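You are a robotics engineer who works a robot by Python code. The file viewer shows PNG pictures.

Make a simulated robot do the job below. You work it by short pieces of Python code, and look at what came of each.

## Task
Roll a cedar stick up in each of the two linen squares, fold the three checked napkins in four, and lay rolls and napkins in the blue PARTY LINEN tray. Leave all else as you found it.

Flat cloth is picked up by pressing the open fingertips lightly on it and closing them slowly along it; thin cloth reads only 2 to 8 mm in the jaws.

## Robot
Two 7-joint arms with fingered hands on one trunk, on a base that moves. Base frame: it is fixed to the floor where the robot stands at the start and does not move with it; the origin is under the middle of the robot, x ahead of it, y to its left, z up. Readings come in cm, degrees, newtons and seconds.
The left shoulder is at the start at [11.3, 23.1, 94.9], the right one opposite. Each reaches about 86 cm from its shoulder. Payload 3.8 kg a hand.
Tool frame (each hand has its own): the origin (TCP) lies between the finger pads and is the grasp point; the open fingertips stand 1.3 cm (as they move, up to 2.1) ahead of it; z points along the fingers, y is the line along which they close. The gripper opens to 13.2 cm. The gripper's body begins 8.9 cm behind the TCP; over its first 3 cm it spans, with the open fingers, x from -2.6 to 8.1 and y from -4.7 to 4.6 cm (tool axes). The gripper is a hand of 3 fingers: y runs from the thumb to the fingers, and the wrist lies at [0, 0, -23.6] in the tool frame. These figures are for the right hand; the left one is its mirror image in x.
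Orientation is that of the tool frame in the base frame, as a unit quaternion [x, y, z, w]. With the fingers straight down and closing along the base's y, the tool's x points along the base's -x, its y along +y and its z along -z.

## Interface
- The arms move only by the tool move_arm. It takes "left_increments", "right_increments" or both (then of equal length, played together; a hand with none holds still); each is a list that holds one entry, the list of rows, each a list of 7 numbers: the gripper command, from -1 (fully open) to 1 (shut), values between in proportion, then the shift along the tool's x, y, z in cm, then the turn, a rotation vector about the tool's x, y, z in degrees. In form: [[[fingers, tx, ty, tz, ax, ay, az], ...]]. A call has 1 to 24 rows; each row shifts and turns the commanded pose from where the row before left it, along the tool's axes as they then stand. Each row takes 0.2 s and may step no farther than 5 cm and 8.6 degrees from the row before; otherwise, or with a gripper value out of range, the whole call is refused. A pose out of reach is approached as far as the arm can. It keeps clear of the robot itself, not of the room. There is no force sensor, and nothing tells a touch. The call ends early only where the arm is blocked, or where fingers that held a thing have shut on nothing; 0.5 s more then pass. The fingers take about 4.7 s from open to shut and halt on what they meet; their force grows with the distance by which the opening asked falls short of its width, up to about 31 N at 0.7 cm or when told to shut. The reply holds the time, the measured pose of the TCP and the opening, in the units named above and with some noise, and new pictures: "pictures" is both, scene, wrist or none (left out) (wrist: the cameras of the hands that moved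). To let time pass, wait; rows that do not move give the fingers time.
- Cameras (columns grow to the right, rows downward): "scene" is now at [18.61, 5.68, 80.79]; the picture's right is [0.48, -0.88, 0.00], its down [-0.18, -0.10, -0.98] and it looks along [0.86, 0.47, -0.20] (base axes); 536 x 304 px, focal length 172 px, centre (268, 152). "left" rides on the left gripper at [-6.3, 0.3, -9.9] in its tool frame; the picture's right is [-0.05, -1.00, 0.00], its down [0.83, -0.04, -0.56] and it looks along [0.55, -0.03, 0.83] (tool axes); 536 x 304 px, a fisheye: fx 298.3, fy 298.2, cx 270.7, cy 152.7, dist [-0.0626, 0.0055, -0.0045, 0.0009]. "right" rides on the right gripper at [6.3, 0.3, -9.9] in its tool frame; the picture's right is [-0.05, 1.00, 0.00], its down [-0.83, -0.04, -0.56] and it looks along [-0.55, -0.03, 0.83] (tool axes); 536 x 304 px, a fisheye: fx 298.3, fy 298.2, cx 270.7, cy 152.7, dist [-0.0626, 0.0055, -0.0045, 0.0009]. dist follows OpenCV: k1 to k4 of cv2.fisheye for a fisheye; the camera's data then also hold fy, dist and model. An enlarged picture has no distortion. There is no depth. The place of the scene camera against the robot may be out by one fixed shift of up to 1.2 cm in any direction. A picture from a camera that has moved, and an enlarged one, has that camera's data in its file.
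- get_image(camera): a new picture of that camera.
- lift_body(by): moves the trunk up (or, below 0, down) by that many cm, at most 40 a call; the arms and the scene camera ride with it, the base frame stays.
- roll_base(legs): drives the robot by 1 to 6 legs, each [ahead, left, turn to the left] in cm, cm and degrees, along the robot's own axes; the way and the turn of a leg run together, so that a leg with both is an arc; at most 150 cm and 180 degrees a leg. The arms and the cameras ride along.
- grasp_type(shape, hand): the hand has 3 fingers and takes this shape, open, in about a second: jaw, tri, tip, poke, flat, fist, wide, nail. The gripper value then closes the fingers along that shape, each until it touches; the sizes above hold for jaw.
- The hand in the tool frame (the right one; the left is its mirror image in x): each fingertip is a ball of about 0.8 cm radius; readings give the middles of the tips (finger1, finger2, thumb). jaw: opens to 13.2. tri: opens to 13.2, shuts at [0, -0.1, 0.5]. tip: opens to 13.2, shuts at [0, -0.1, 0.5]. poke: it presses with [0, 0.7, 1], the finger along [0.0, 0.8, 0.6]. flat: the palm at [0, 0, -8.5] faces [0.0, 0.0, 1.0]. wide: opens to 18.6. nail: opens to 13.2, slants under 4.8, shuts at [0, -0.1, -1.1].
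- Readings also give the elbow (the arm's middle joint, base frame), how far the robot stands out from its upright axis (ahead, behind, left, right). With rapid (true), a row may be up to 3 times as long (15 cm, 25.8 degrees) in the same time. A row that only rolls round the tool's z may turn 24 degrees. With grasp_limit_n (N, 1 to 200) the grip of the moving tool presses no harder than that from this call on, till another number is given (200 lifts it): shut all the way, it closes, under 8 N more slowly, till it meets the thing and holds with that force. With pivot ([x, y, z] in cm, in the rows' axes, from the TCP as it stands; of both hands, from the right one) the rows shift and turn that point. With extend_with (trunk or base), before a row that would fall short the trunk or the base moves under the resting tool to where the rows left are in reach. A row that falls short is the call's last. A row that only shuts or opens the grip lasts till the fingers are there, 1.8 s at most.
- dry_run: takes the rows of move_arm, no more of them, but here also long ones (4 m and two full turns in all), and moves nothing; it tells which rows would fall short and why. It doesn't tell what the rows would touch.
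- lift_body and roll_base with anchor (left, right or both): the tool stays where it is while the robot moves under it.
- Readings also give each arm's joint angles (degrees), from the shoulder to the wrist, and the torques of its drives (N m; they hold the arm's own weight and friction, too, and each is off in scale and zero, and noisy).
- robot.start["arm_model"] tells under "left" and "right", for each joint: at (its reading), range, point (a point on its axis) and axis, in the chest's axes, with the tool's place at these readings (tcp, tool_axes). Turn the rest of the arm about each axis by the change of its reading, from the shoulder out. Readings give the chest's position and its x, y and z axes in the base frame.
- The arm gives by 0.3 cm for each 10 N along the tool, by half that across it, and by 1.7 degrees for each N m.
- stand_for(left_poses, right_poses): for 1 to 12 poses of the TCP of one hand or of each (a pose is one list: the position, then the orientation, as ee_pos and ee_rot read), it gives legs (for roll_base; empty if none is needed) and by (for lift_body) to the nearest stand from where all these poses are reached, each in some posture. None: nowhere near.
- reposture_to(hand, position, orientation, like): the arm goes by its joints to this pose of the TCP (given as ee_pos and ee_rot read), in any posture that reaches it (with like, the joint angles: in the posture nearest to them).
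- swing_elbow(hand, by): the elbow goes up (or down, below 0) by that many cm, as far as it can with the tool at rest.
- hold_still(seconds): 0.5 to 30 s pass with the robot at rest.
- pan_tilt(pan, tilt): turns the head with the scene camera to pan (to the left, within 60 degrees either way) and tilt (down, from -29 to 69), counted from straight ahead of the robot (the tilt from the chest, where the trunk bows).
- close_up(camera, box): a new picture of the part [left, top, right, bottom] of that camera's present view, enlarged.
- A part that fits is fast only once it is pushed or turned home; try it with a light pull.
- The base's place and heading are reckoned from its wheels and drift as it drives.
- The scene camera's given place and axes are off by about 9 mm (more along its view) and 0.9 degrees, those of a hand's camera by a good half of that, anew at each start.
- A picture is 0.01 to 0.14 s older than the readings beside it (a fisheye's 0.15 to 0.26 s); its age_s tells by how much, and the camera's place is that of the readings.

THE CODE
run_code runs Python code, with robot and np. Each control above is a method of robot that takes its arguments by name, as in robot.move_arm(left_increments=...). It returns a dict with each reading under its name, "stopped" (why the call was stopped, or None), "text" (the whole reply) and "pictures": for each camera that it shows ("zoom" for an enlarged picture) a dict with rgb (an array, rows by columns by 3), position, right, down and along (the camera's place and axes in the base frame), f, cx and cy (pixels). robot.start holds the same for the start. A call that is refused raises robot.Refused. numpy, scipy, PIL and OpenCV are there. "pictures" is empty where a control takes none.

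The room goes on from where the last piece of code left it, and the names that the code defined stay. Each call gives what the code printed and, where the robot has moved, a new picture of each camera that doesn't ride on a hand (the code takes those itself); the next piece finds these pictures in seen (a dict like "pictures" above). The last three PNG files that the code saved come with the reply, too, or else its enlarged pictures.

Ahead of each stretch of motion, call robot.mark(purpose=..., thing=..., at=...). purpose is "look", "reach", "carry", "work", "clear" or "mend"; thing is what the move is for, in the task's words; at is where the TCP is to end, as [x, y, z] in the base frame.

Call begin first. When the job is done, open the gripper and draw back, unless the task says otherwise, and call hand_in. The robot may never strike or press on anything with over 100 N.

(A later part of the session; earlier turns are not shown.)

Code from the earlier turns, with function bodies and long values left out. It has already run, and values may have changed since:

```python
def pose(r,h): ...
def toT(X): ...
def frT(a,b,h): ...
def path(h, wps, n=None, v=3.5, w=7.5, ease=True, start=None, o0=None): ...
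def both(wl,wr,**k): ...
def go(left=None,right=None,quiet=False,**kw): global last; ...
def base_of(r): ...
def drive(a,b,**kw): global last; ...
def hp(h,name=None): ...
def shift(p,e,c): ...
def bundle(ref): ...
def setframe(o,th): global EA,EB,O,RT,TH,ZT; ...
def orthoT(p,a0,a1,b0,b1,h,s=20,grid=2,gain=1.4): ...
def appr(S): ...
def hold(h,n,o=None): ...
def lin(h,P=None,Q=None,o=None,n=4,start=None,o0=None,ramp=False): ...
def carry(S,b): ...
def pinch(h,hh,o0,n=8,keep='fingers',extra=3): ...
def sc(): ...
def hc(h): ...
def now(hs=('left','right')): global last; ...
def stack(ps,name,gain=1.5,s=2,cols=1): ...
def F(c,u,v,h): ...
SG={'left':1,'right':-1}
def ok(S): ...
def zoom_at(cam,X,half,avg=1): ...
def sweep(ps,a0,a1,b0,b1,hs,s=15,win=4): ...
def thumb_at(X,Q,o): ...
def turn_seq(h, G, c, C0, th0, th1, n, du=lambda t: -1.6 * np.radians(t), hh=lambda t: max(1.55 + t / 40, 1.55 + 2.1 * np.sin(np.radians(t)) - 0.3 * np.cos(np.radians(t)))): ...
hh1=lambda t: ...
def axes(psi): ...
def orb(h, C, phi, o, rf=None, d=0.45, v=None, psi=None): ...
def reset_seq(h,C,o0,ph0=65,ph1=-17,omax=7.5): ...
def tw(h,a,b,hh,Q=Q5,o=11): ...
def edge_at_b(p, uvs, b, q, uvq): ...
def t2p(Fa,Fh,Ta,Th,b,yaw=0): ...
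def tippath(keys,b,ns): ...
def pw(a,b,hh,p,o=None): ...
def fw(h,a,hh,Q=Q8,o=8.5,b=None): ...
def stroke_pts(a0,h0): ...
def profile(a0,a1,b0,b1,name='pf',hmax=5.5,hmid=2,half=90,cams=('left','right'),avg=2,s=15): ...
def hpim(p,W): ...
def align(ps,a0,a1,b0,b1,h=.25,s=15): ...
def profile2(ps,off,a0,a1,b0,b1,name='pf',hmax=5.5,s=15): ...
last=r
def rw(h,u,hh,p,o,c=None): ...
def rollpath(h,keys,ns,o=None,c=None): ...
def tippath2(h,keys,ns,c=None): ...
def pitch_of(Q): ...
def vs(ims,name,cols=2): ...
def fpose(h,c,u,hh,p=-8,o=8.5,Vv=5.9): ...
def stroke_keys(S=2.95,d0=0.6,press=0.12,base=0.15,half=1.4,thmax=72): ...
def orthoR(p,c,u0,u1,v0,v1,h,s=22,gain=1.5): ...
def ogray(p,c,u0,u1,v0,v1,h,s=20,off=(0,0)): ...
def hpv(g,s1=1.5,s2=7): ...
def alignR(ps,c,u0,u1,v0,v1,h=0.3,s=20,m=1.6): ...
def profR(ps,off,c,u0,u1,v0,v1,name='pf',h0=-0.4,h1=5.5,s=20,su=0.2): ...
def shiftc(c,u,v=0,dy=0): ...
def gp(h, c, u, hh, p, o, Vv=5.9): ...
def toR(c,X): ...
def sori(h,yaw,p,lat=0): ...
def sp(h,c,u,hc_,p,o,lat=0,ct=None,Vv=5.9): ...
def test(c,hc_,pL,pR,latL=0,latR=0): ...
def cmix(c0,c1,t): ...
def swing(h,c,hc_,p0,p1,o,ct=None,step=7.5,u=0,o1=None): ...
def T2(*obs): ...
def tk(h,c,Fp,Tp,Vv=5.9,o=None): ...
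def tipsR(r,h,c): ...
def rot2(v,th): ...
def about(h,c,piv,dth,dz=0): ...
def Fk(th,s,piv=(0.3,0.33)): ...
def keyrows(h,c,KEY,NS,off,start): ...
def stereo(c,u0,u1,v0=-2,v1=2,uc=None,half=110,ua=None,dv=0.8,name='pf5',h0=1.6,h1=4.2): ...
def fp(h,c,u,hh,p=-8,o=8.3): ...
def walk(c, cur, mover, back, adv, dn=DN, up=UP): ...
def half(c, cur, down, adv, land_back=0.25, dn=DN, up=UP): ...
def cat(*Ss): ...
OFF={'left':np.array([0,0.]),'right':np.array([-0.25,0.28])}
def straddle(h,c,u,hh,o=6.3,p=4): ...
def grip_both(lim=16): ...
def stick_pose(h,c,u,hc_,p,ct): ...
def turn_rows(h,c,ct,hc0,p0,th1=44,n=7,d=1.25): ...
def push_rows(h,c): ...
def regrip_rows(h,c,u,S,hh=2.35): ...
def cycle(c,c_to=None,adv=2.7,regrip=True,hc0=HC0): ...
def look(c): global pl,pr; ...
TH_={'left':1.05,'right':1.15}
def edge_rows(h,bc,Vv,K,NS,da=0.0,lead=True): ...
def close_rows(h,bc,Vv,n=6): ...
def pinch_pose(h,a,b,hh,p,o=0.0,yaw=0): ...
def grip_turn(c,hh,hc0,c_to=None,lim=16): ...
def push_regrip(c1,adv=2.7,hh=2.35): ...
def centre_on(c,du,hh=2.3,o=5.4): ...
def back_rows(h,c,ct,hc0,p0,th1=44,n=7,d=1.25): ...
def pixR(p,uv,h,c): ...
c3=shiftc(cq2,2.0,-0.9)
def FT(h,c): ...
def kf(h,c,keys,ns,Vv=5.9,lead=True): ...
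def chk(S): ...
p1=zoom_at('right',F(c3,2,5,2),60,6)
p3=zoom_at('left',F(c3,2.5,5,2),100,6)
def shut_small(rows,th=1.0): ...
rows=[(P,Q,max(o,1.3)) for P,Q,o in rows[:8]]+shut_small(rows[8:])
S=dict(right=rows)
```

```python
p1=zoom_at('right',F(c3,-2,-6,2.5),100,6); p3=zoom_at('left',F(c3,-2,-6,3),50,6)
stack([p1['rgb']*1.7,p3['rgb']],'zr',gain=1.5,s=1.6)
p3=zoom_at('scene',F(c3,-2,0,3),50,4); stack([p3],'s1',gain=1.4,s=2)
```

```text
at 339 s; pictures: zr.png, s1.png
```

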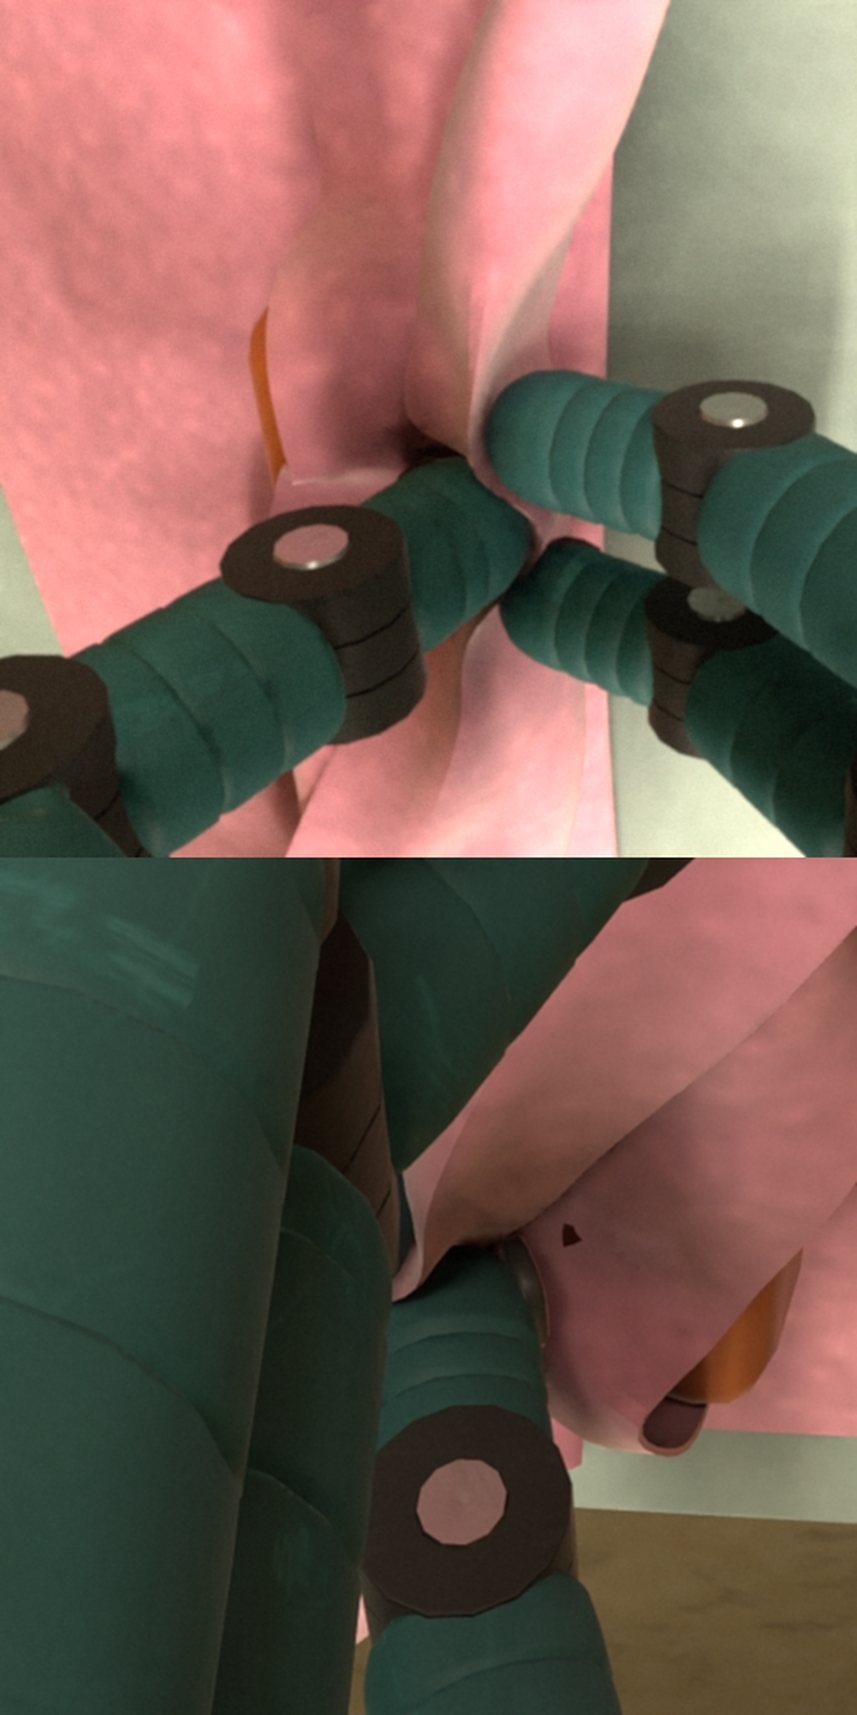

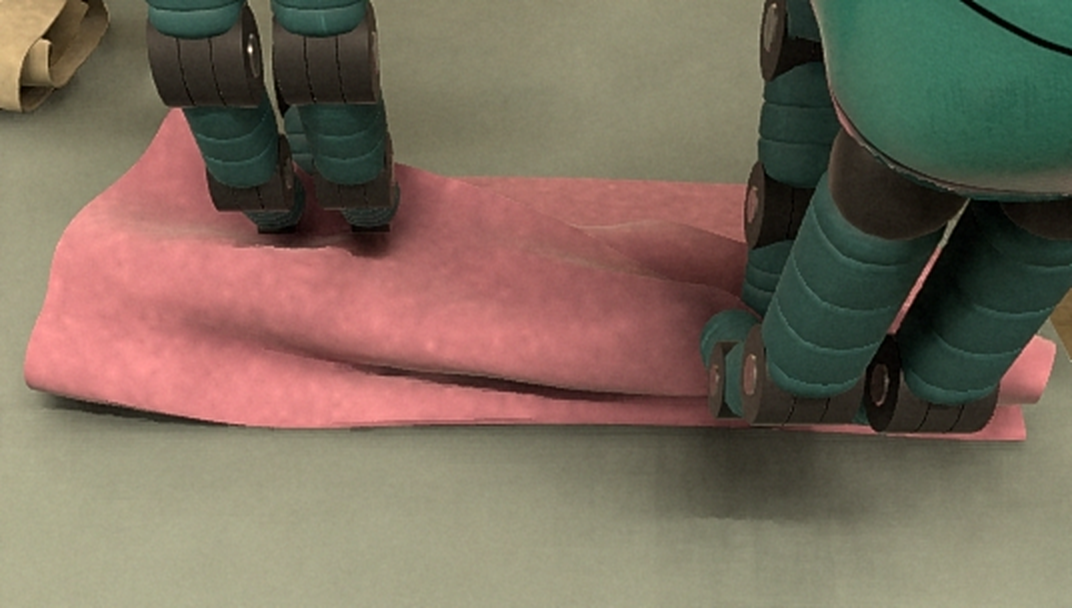

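```python
def pp(h,c,u,hh,p,o=0.0,Vv=5.9,lat=0):
    Q=sori(h,c[2],p,lat); return (F(c,u+OFF[h][0],SG[h]*Vv,hh+OFF[h][1])-Q.apply([0,0,0.5]),Q,o)
S=both([pp('left',c3,0.5,6.8,3),pp('left',c3,-5.5,7.5,12)],[pp('right',c3,-3.8,5.5,16),pp('right',c3,-6.5,6.5,12)],v=1.5)
if chk(S):
    r=go(**S)
    look(c3); p3=zoom_at('scene',F(c3,-2,0,3),70,4); stack([p3],'s1',gain=1.4,s=2)
```

```text
left 8 max step 1.59 2.27
right 8 max step 1.04 1.33
left T [10.01 20.67  8.05] err [0.22 0.02 0.06] rot err 0.1 gap 0.0 q [106.7, 41.3, -101.2, 121.1, 74.6, -65.7, -73.8] 
   tips [[-1.24, 0.48, 0.6], [1.2, 0.43, 0.68], [0.02, -0.61, 0.57]] tipH [7.36 7.3  7.62] tq [15.33, 2.79, 5.16, 0.37, -0.31, -0.24, 0.08]
right T [8.54 8.76 7.16] err [-0.01 -0.09 -0.11] rot err 0.1 gap 0.42 q [119.0, 40.3, -118.0, 126.1, 73.4, -51.1, -66.5] 
   tips [[1.21, -0.45, 0.15], [-1.18, -0.39, 0.29], [0.03, -1.56, 0.17]] tipH [7.11 6.96 7.32] tq [14.04, 3.93, 4.43, -0.99, -0.15, -0.15, 0.06]
t 340.9 stopped None chest [9.07, -19.45, 117.31]
at 341 s; pictures: scene, hands.png, ort.png, s1.png
```

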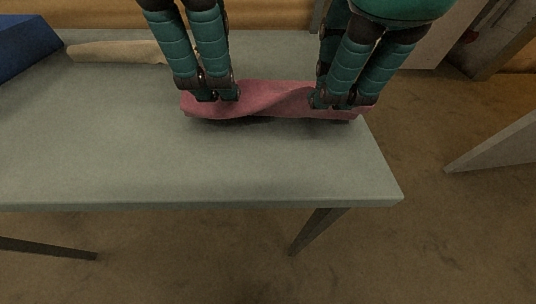

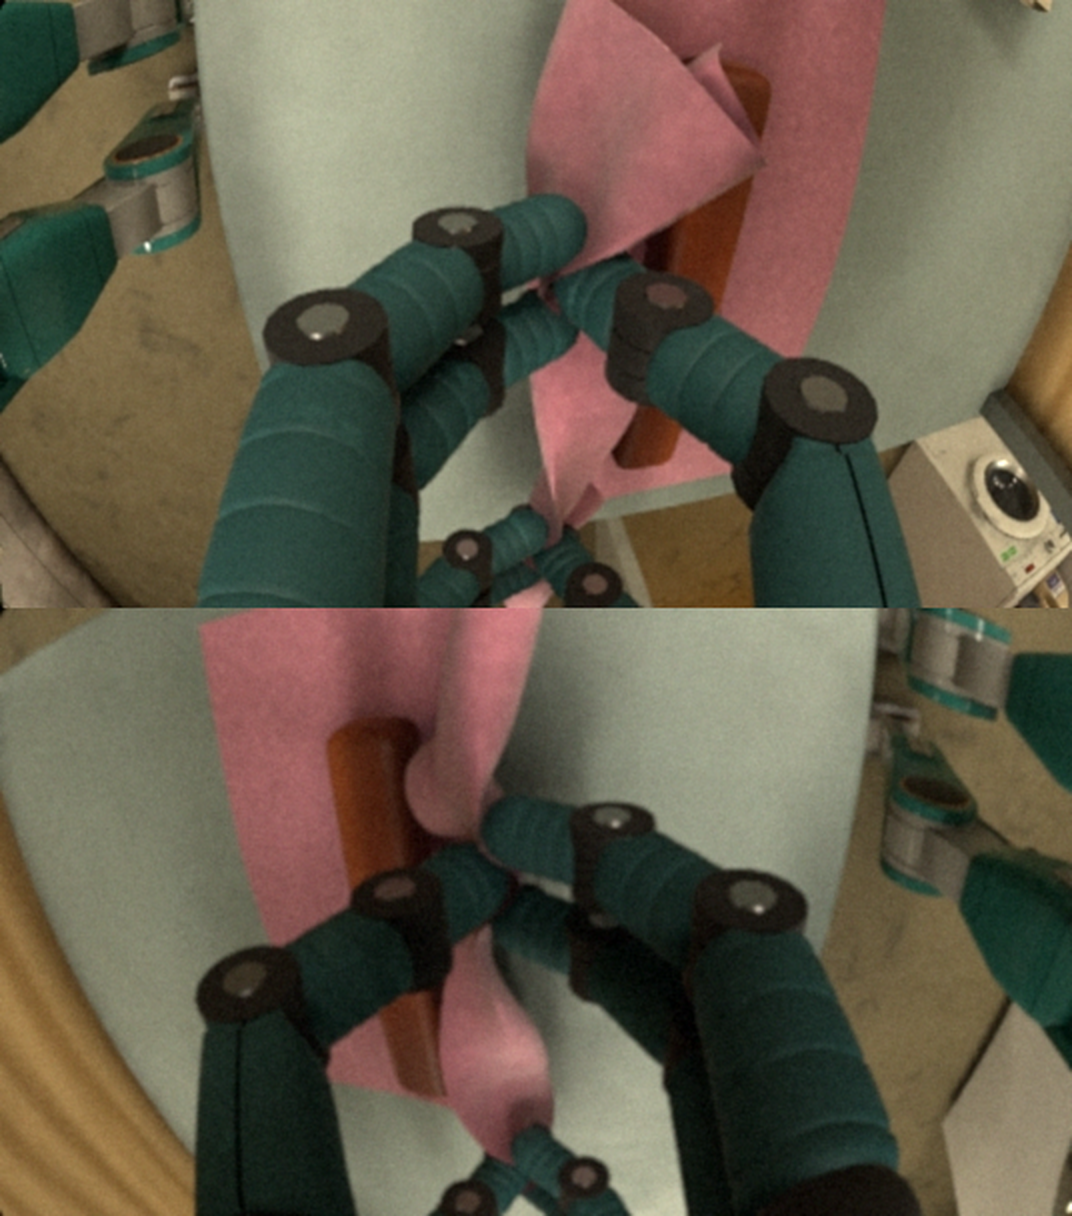

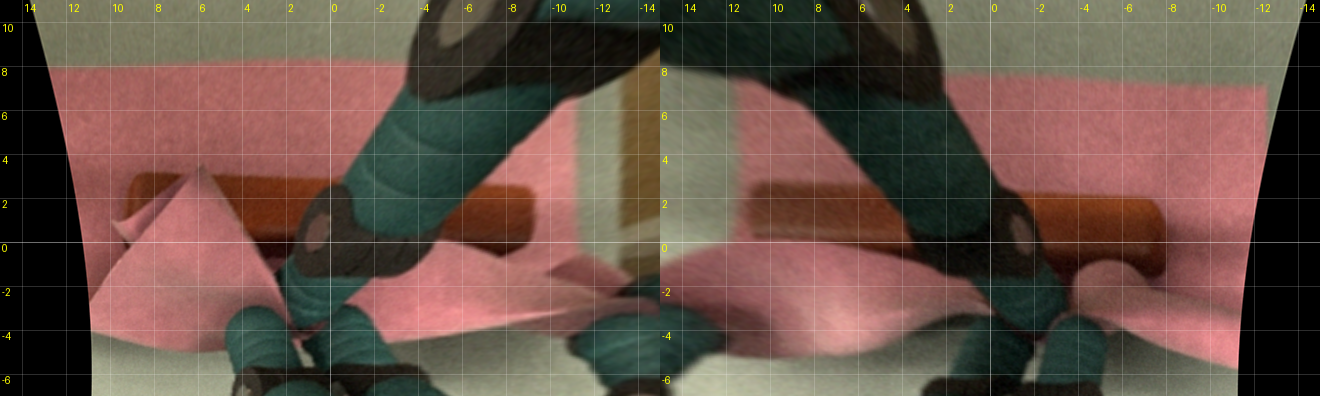

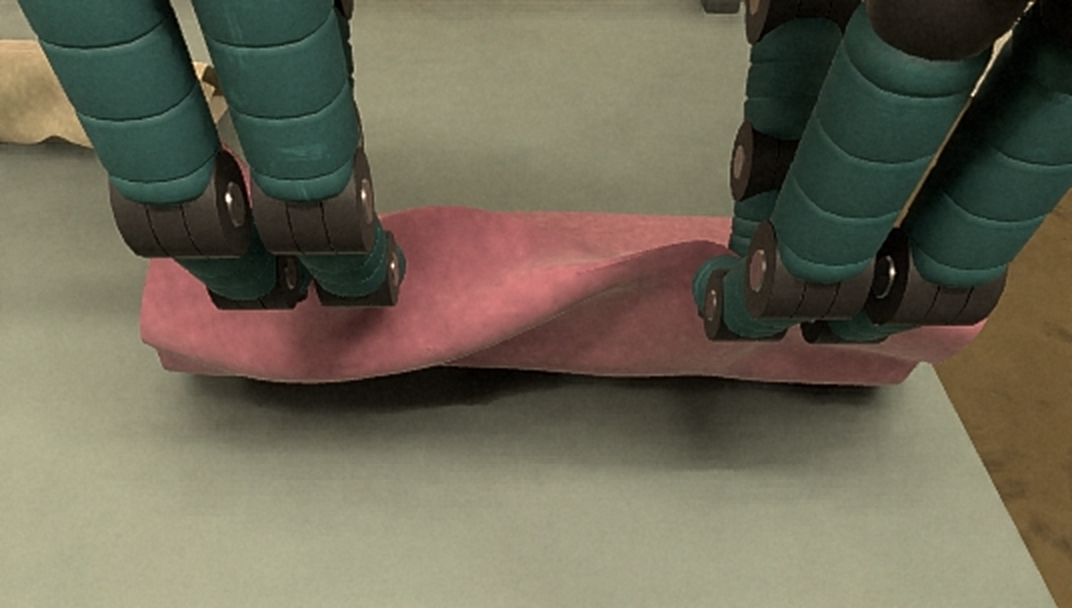

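```python
S=both([pp('left',c3,-8.3,4.5,14)],[pp('right',c3,-6.5,4.5,14)],v=1.5)
if chk(S):
    r=go(**S,quiet=True)
    r=drive(-37.5,16.3)
    for h in SG: print(h,toT(pose(r,h)[0]),r[h+'_finger_gap'])
    pl=hc('left'); pr=hc('right'); stack([pl,pr],'hands',gain=1.5,s=2)
    p=sc(); vs([orthoT(p,-6,26,-1,33,0.4)],'ort',1)
```

```text
left 5 max step 1.23 0.6
right 5 max step 0.6 0.6
base [-36.89  15.95] 5.9 None [42.0, 28.0, 37.0, 36.0]
left [-2.24 20.74  5.01] 0.0
right [-0.84  8.91  5.11] 0.42
at 344 s; pictures: scene, hands.png, ort.png
```

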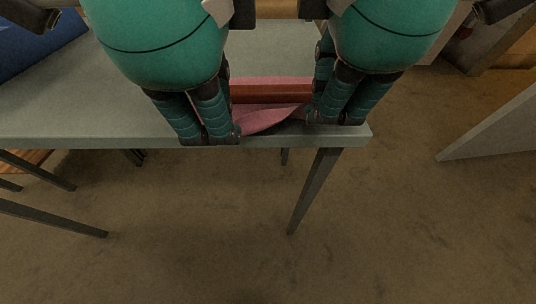

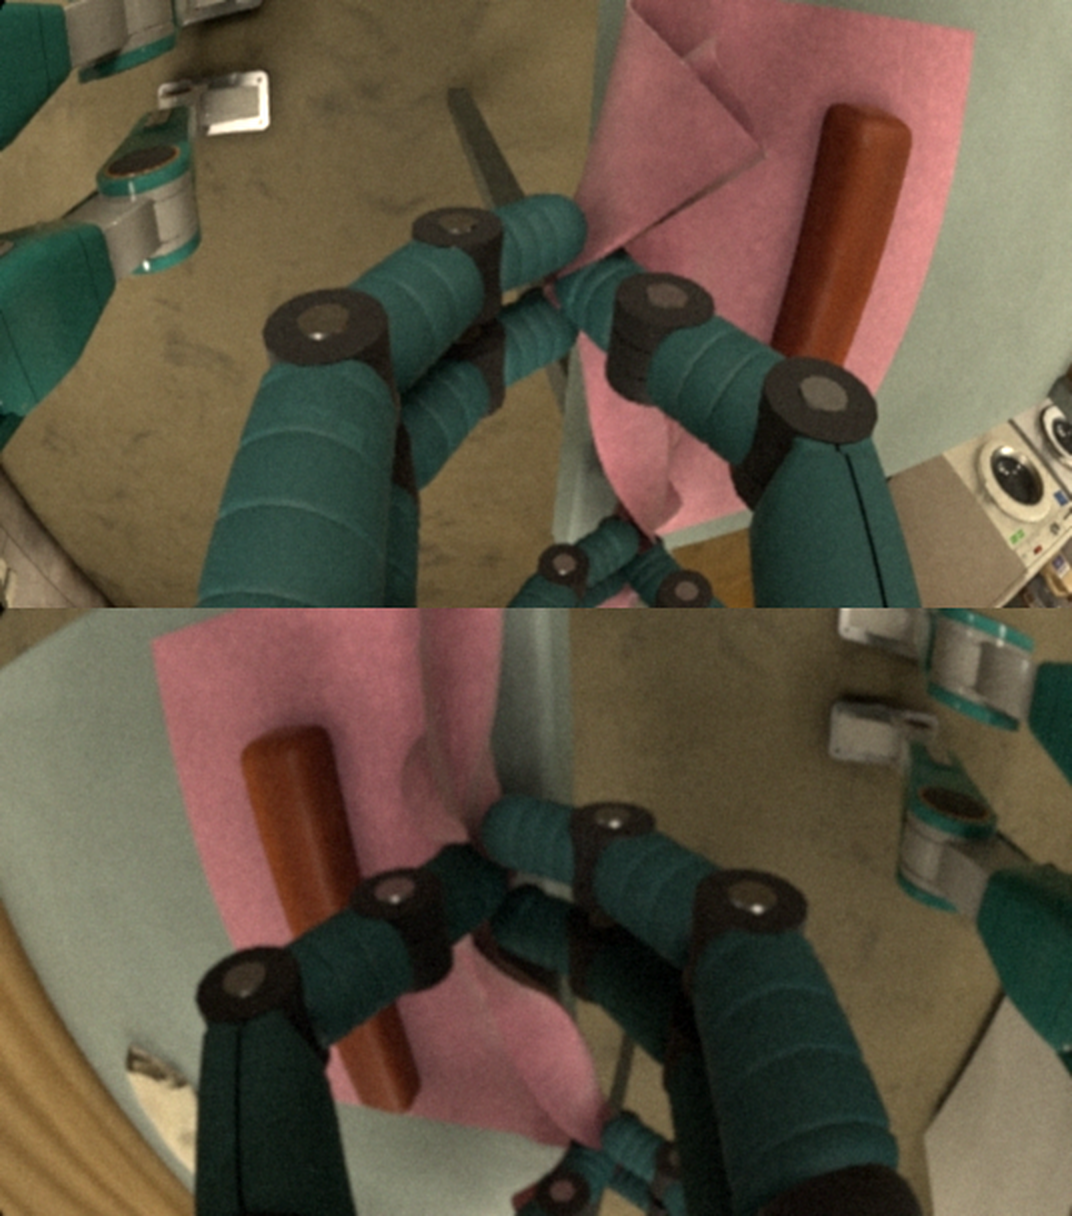

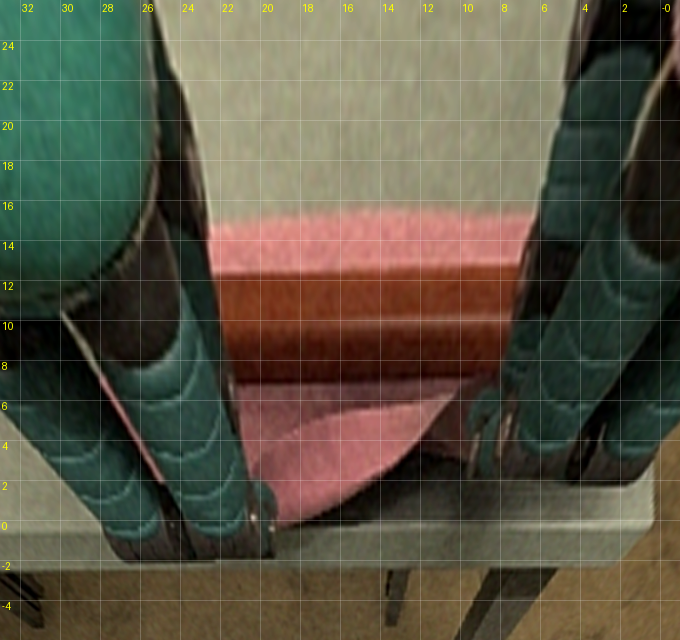

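```python
cT=(0,15.0,0)
S={h:lin(h,*pp(h,cT,-3.0 if h=='left' else -2.0,3.0,14)[:2],o=0.0,n=2) for h in SG}
S2={h:lin(h,S[h][-1][0],S[h][-1][1],o=4.5,n=7,start=S[h][-1][:2]) for h in SG}
S3={h:path(h,[pp(h,cT,-2.5,7.5,12,5.5),pp(h,cT,3.0,8.5,6,6.5)],n=7,start=S2[h][-1][:2],o0=4.5) for h in SG}
S=cat(S,S2,S3)
if chk(S):
    r=go(**S)
    pl=hc('left'); pr=hc('right'); stack([pl,pr],'hands',gain=1.5,s=2)
    p=zoom_at('scene',frT(2,15,0),70,3); stack([p],'s1',gain=1.4,s=1.6)
    vs([orthoT(q,-6,20,-1,31,0.4) for q in (pl,pr)],'ort',2)
```

```text
left 16 max step 2.07 2.24
right 16 max step 2.06 2.24
left T [ 2.88 20.94  9.  ] err [-0.07  0.04  0.  ] rot err 0.1 gap 6.4 q [105.8, 42.6, -98.2, 112.6, 86.0, -65.9, -87.4] 
   tips [[-1.17, 3.98, 0.5], [1.24, 3.96, 0.5], [-0.03, -4.04, 0.42]] tipH [8.09 8.09 9.01] tq [15.9, 3.16, 5.51, 0.48, -0.3, -0.15, 0.15]
right T [2.61 9.04 9.29] err [-0.09 -0.06  0.01] rot err 0.2 gap 6.38 q [119.6, 42.9, -115.5, 115.7, 92.7, -50.7, -88.6] 
   tips [[1.18, 4.0, 0.51], [-1.26, 3.99, 0.46], [0.02, -4.06, 0.39]] tipH [8.36 8.42 9.33] tq [14.48, 3.99, 4.56, -1.58, -0.12, 0.0, 0.11]
t 348.5 stopped None chest [-0.3, -20.33, 117.28]
at 349 s; pictures: scene, hands.png, s1.png, ort.png
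```

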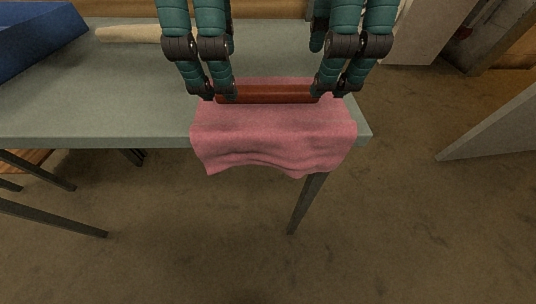

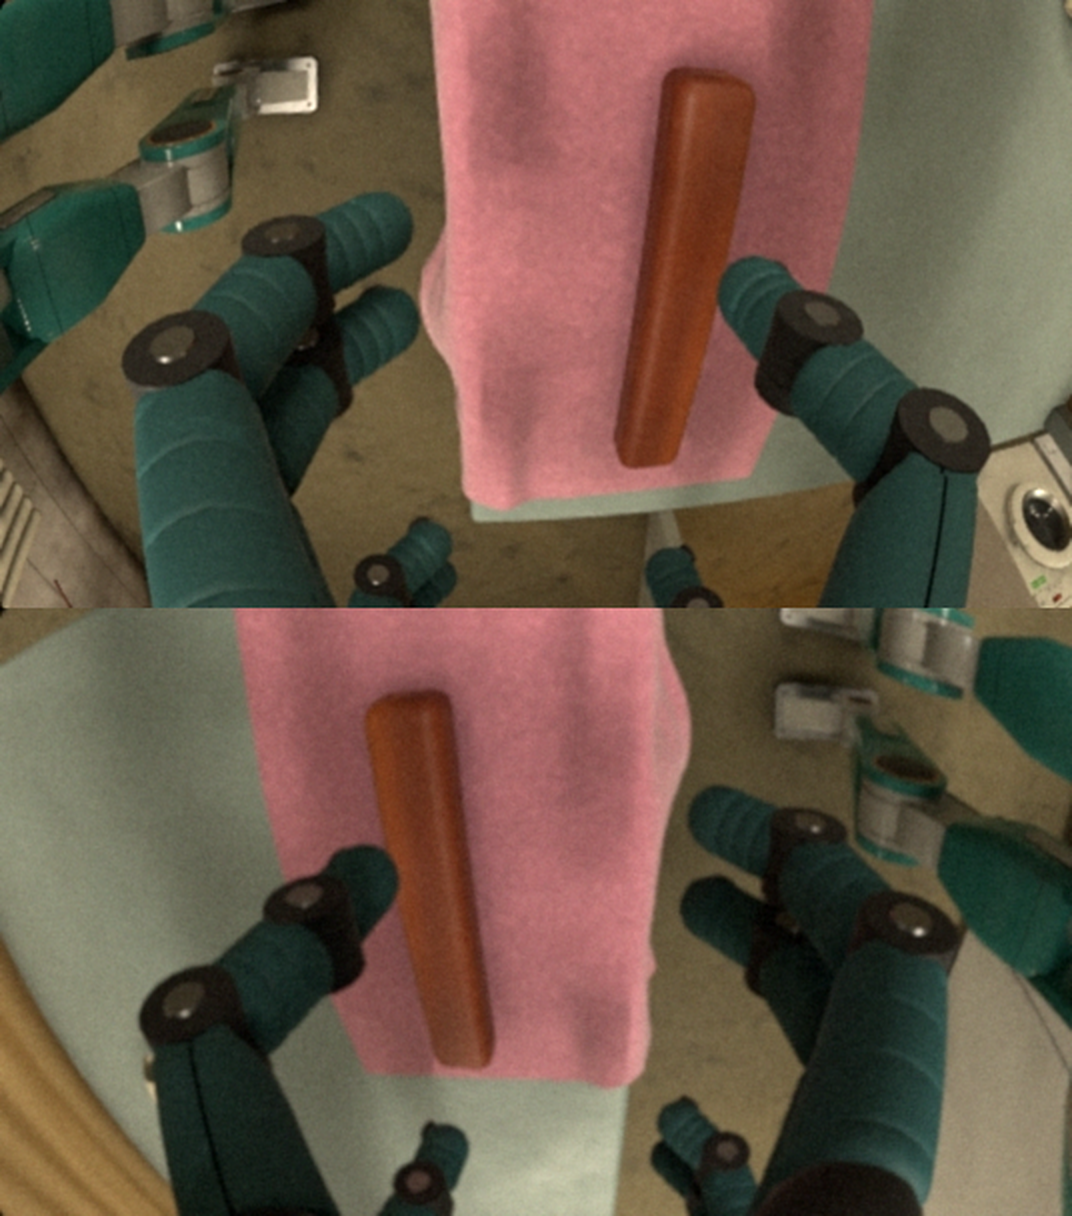

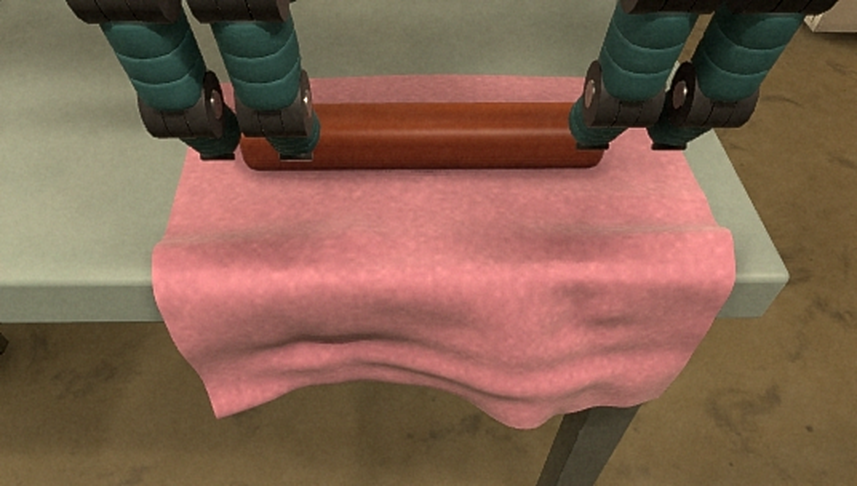

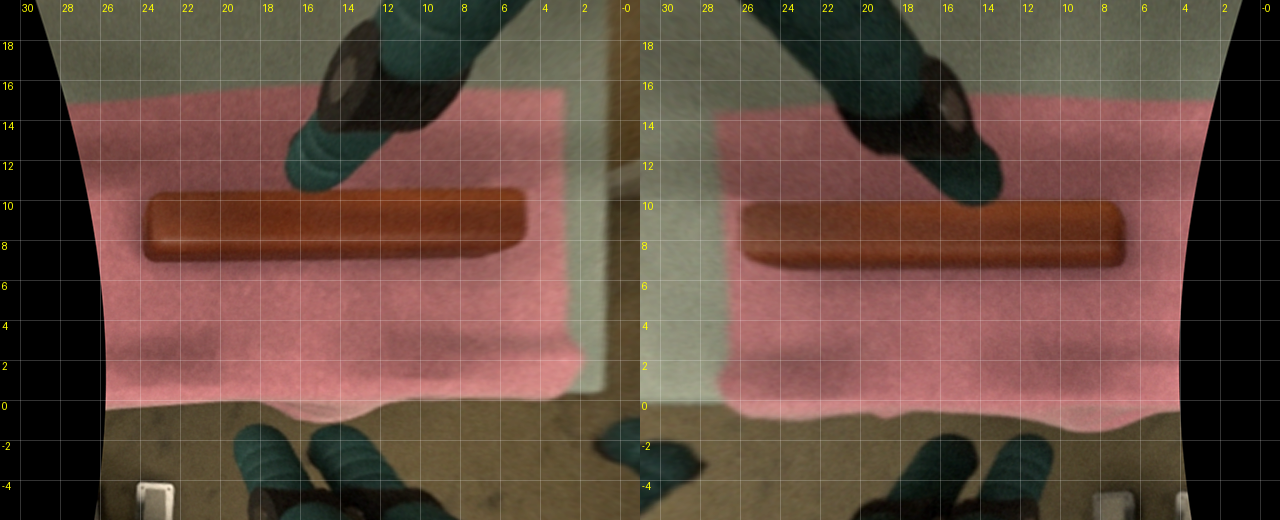

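```python
cT=(0,15.2,0)
def dragkeys(h):
    t=TH_[h]-OFF[h][1]+(0.05 if h=='right' else 0)
    return [(3.4,6.0,11.6,6.0),(4.3,2.7,12.3,t+0.25),(4.3,2.45,12.3,t),(11.4,2.45,19.4,t)]
S={h:kf(h,cT,dragkeys(h),[3,4,1,7]) for h in SG}
if chk(S):
    robot.mark(purpose='mend',thing='pink linen square',at=S['right'][-1][0].tolist())
    r=go(**S)
    pl=hc('left'); pr=hc('right'); stack([pl,pr],'hands',gain=1.5,s=2)
    p=zoom_at('scene',frT(4,15,0),70,3); stack([p],'s1',gain=1.4,s=1.6)
    vs([orthoT(q,-6,26,-1,31,0.4) for q in (pl,pr)],'ort',2)
```

```text
left 15 max step 2.17 3.24
right 15 max step 2.17 3.55
left T [15.4  21.03  2.42] err [-0.08 -0.07  0.21] rot err 0.3 gap 6.56 q [94.2, 24.3, -93.9, 55.1, 106.4, -76.3, -133.5] 
   tips [[-1.15, 4.16, 0.51], [1.2, 4.07, 0.51], [-0.05, -4.2, 0.38]] tipH [2.61 2.6  1.34] tq [17.46, 3.26, 3.7, -0.12, -0.12, -0.25, 0.08]
right T [15.29  9.3   2.51] err [ 0.05 -0.    0.08] rot err 0.2 gap 6.56 q [98.8, 26.0, -105.2, 56.3, 117.7, -71.8, -137.3] 
   tips [[1.2, 4.12, 0.54], [-1.2, 4.14, 0.46], [0.05, -4.2, 0.41]] tipH [2.76 2.83 1.32] tq [18.06, 5.85, 3.88, -2.53, -0.1, -0.09, 0.13]
t 352.7 stopped None chest [-0.41, -20.32, 117.32]
at 353 s; pictures: scene, hands.png, s1.png, ort.png
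```

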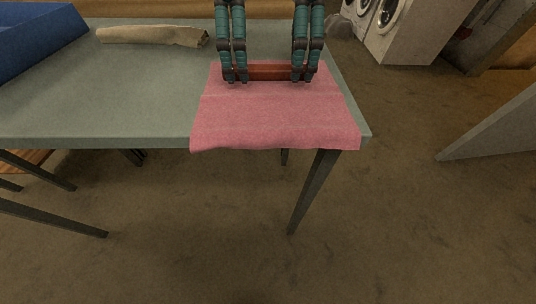

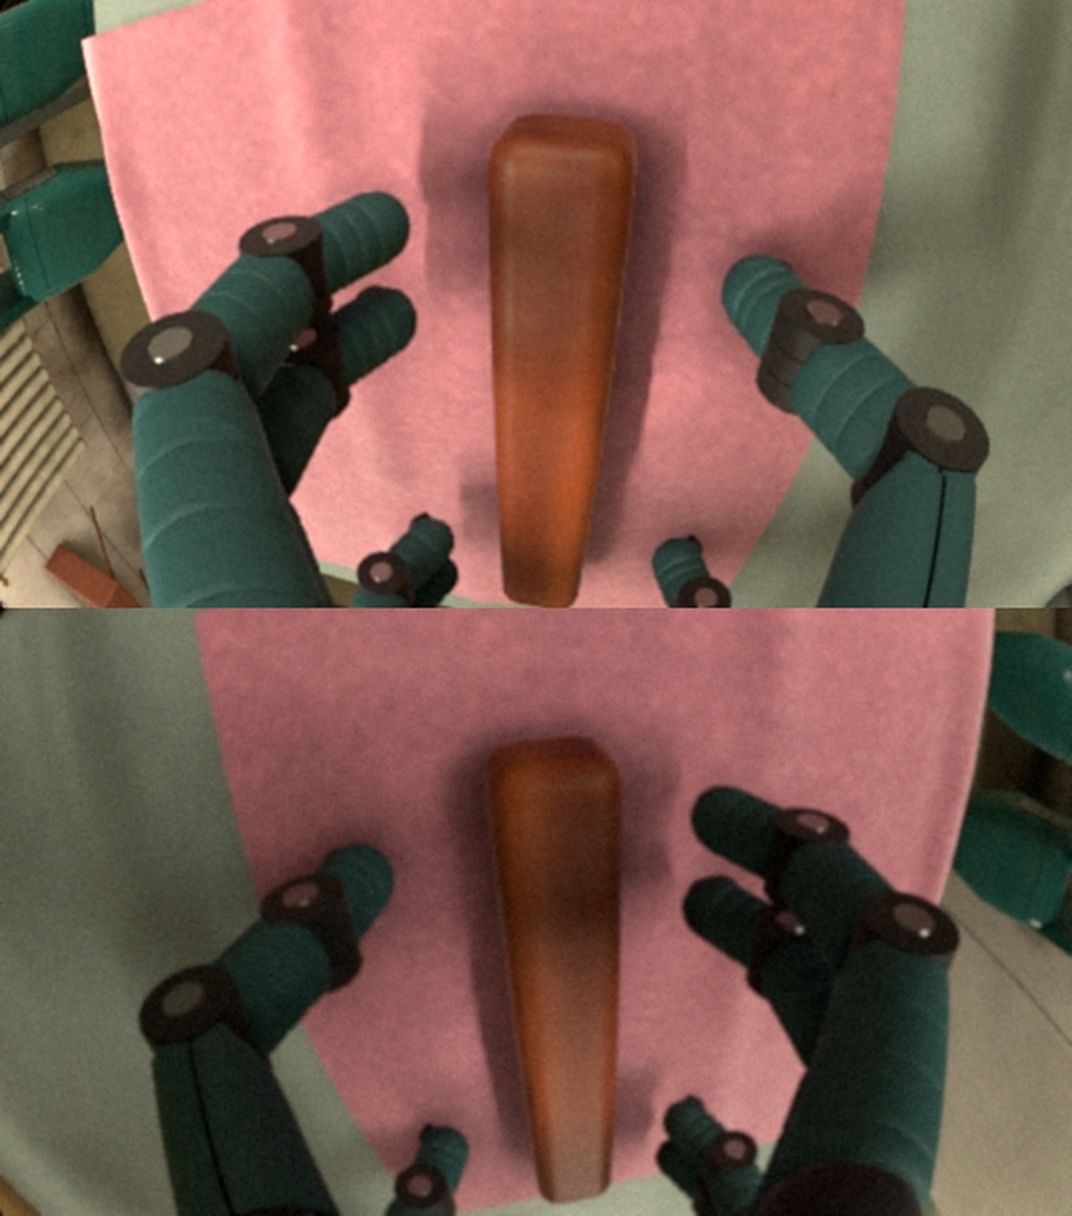

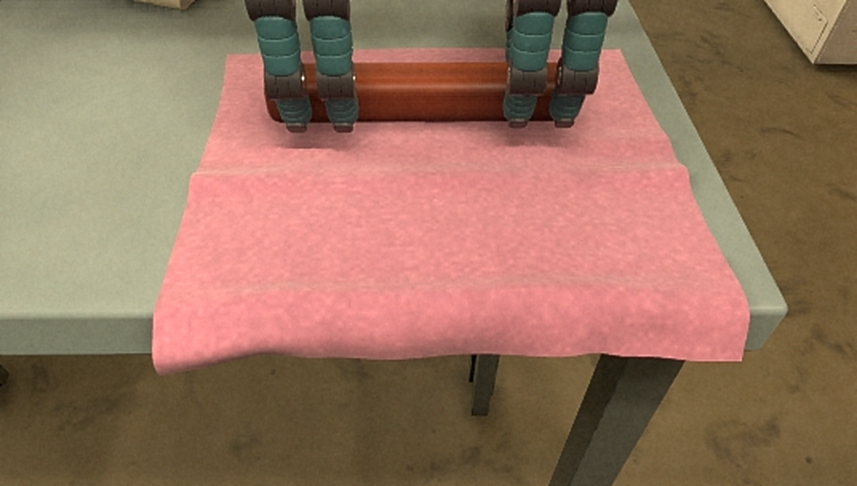

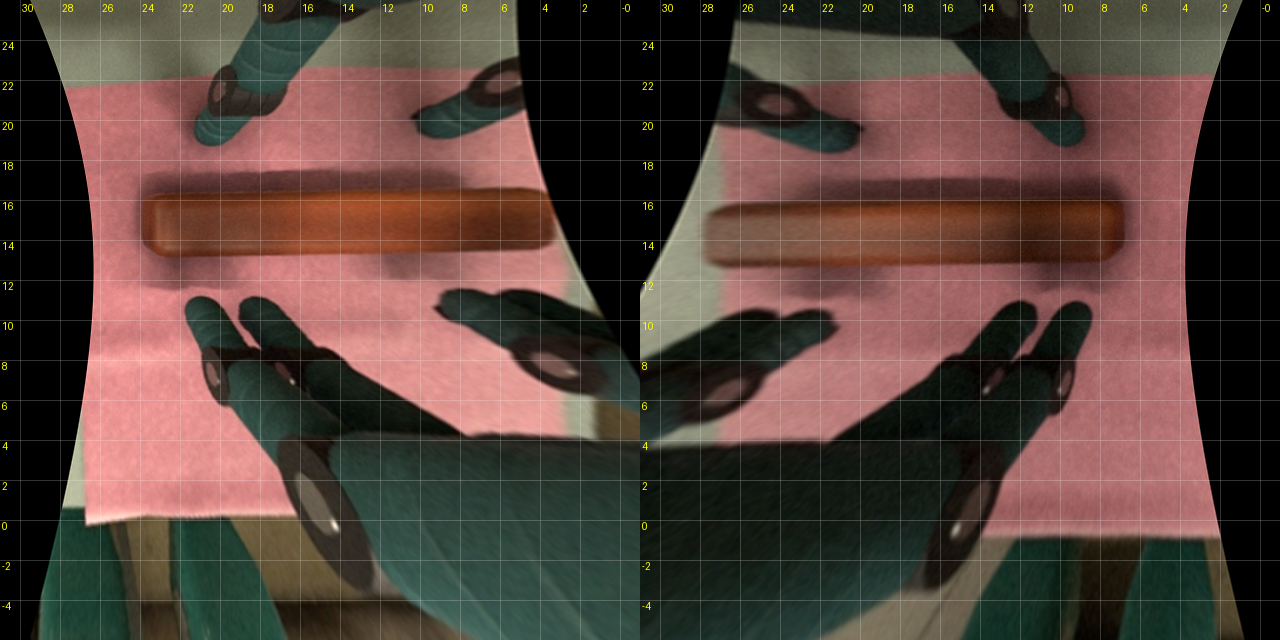

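```python
cS=(15.3,15.2,0)
robot.mark(purpose='carry',thing='cedar stick',at=F(cS,-9,0,2).tolist())
S={h:path(h,[straddle(h,cS,0,1.75,4.2,0)],n=5) for h in SG}
go(**S,quiet=True); r,ym=grip_both(10)
S=both([straddle('left',cS,-0.6,2.7,0,0),straddle('left',cS,-8.4,2.7,0,0),straddle('left',cS,-9.0,1.8,0,0)],[straddle('right',cS,-0.6,2.7,0,0),straddle('right',cS,-8.4,2.7,0,0),straddle('right',cS,-9.0,1.8,0,0)],v=1.8)
if chk(S):
    r=go(**S)
    S={h:hold(h,4,4.6) for h in SG}; go(**S,quiet=True)
    pl=hc('left'); pr=hc('right'); stack([pl,pr],'hands',gain=1.5,s=2)
    p=zoom_at('scene',frT(1,15,0),70,3); stack([p],'s1',gain=1.4,s=1.6)
    vs([orthoT(q,-6,26,-1,31,0.4) for q in (pl,pr)],'ort',2)
```

```text
left gap 2.46 tips y [ 2.22  2.13 -1.98] err [-0.15 -0.01  0.01]
right gap 2.48 tips y [ 1.87  1.99 -2.04] err [-0.04 -0.04  0.03]
left 8 max step 1.81 0.0
right 8 max step 1.81 0.0
left T [ 6.22 21.07  2.27] err [-0.08 -0.03  0.  ] rot err 0.2 gap 2.38 q [99.2, 36.9, -101.2, 96.2, 91.1, -62.0, -101.4] 
   tips [[-1.22, 2.22, 0.45], [1.17, 1.97, 0.51], [0.0, -2.05, 0.33]] tipH [1.83 1.77 1.93] tq [16.6, 2.87, 5.52, 0.17, 0.07, -0.23, 0.04]
right T [6.07 9.25 2.57] err [ 0.02 -0.05  0.02] rot err 0.4 gap 2.48 q [109.9, 36.6, -116.2, 98.8, 100.1, -49.9, -102.9] 
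   tips [[1.23, 1.87, 0.47], [-1.24, 1.99, 0.59], [0.03, -2.04, 0.51]] tipH [2.11 1.97 2.06] tq [16.22, 4.69, 4.94, -1.9, 0.05, -0.2, 0.07]
t 358.4 stopped None chest [-0.28, -20.3, 117.27]
at 360 s; pictures: scene, hands.png, s1.png, ort.png
```

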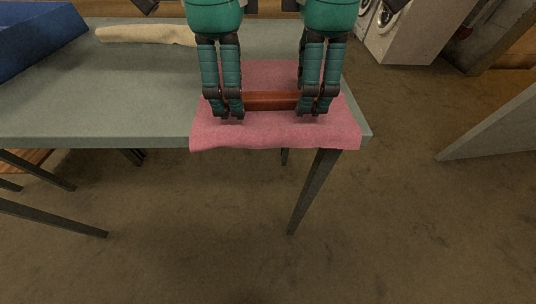

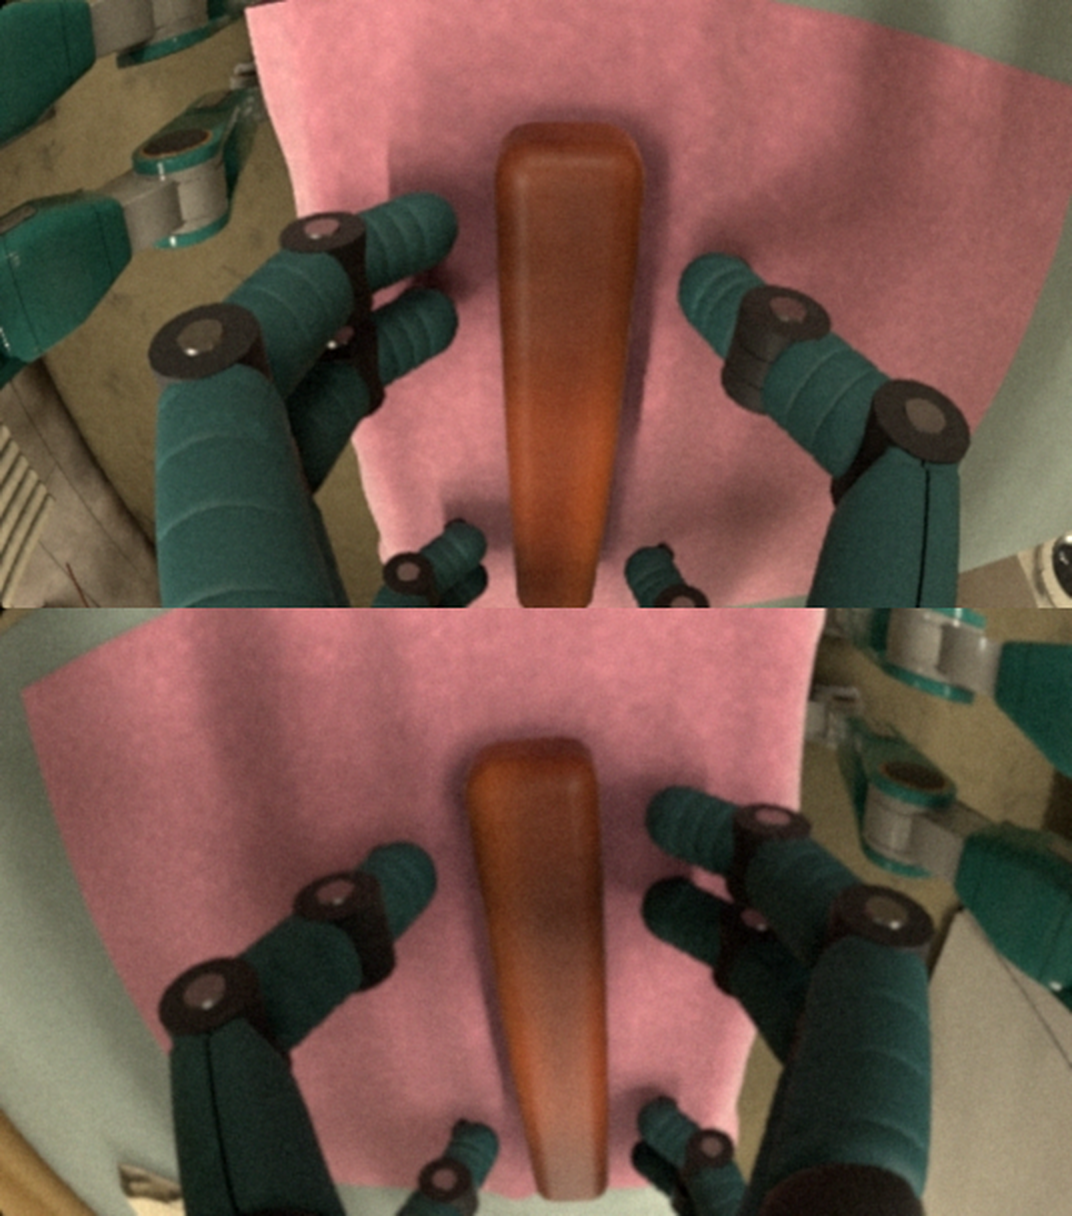

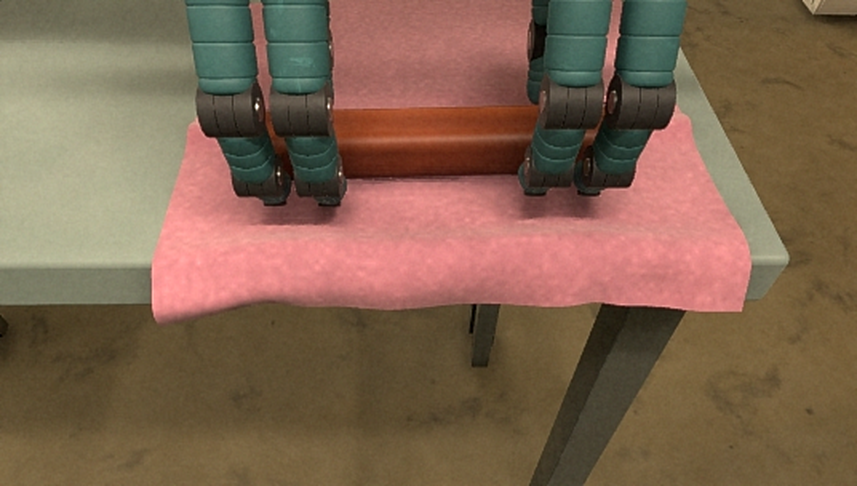

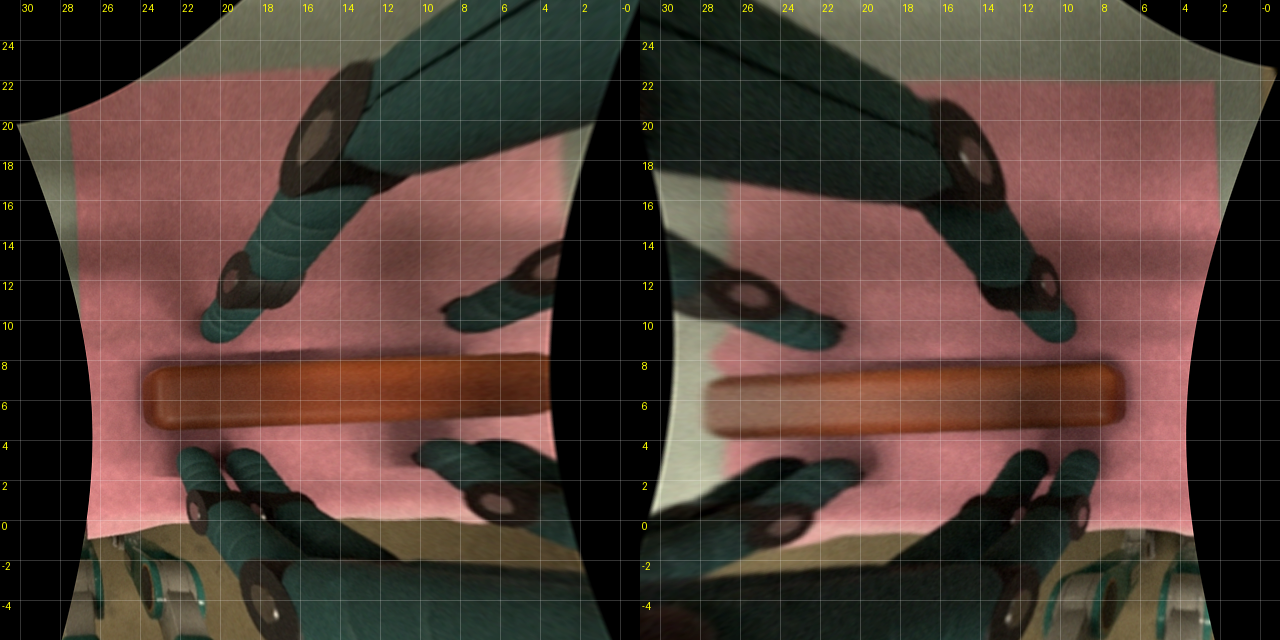

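```python
S={h:kf(h,cT,[(2.4,4.2,8.7,4.8),(-3.5,2.8,4.8,5.0),(-6.0,-2.7,3.2,2.4)],[3,4,4]) for h in SG}
if chk(S):
    robot.mark(purpose='reach',thing='pink linen square',at=frT(-0.7,15.2,1.3).tolist())
    r=go(**S)
    pl=hc('left'); pr=hc('right'); stack([pl,pr],'hands',gain=1.6,s=2)
    z1=zoom_at('left',frT(-0.5,13,-1),70,4); z2=zoom_at('right',frT(-0.5,17,-1),70,4); stack([z1['rgb'],z2['rgb']*1.3],'zr',gain=1.6,s=1.2,cols=2)
```

```text
left 11 max step 1.55 3.88
right 11 max step 1.55 3.88
left T [-1.69 21.09  0.29] err [-0.06 -0.01  0.03] rot err 0.2 gap 8.6 q [97.3, 29.9, -112.5, 126.9, 39.3, -77.4, -46.8] 
   tips [[-1.26, 5.2, 0.55], [1.18, 5.2, 0.55], [-0.03, -5.28, 0.45]] tipH [-2.71 -2.71  2.46] tq [13.67, 2.05, 4.07, 1.68, -0.4, -0.36, 0.08]
right T [-1.92  9.29  0.66] err [-0.04 -0.01  0.12] rot err 0.1 gap 8.5 q [108.1, 27.0, -123.8, 129.5, 39.0, -69.0, -35.3] 
   tips [[1.22, 5.29, 0.49], [-1.17, 5.28, 0.59], [-0.03, -5.38, 0.34]] tipH [-2.34 -2.43  2.98] tq [12.87, 3.38, 3.29, 0.74, -0.33, -0.44, 0.07]
t 362.8 stopped None chest [-0.34, -20.32, 117.36]
at 363 s; pictures: scene, hands.png, zr.png
```

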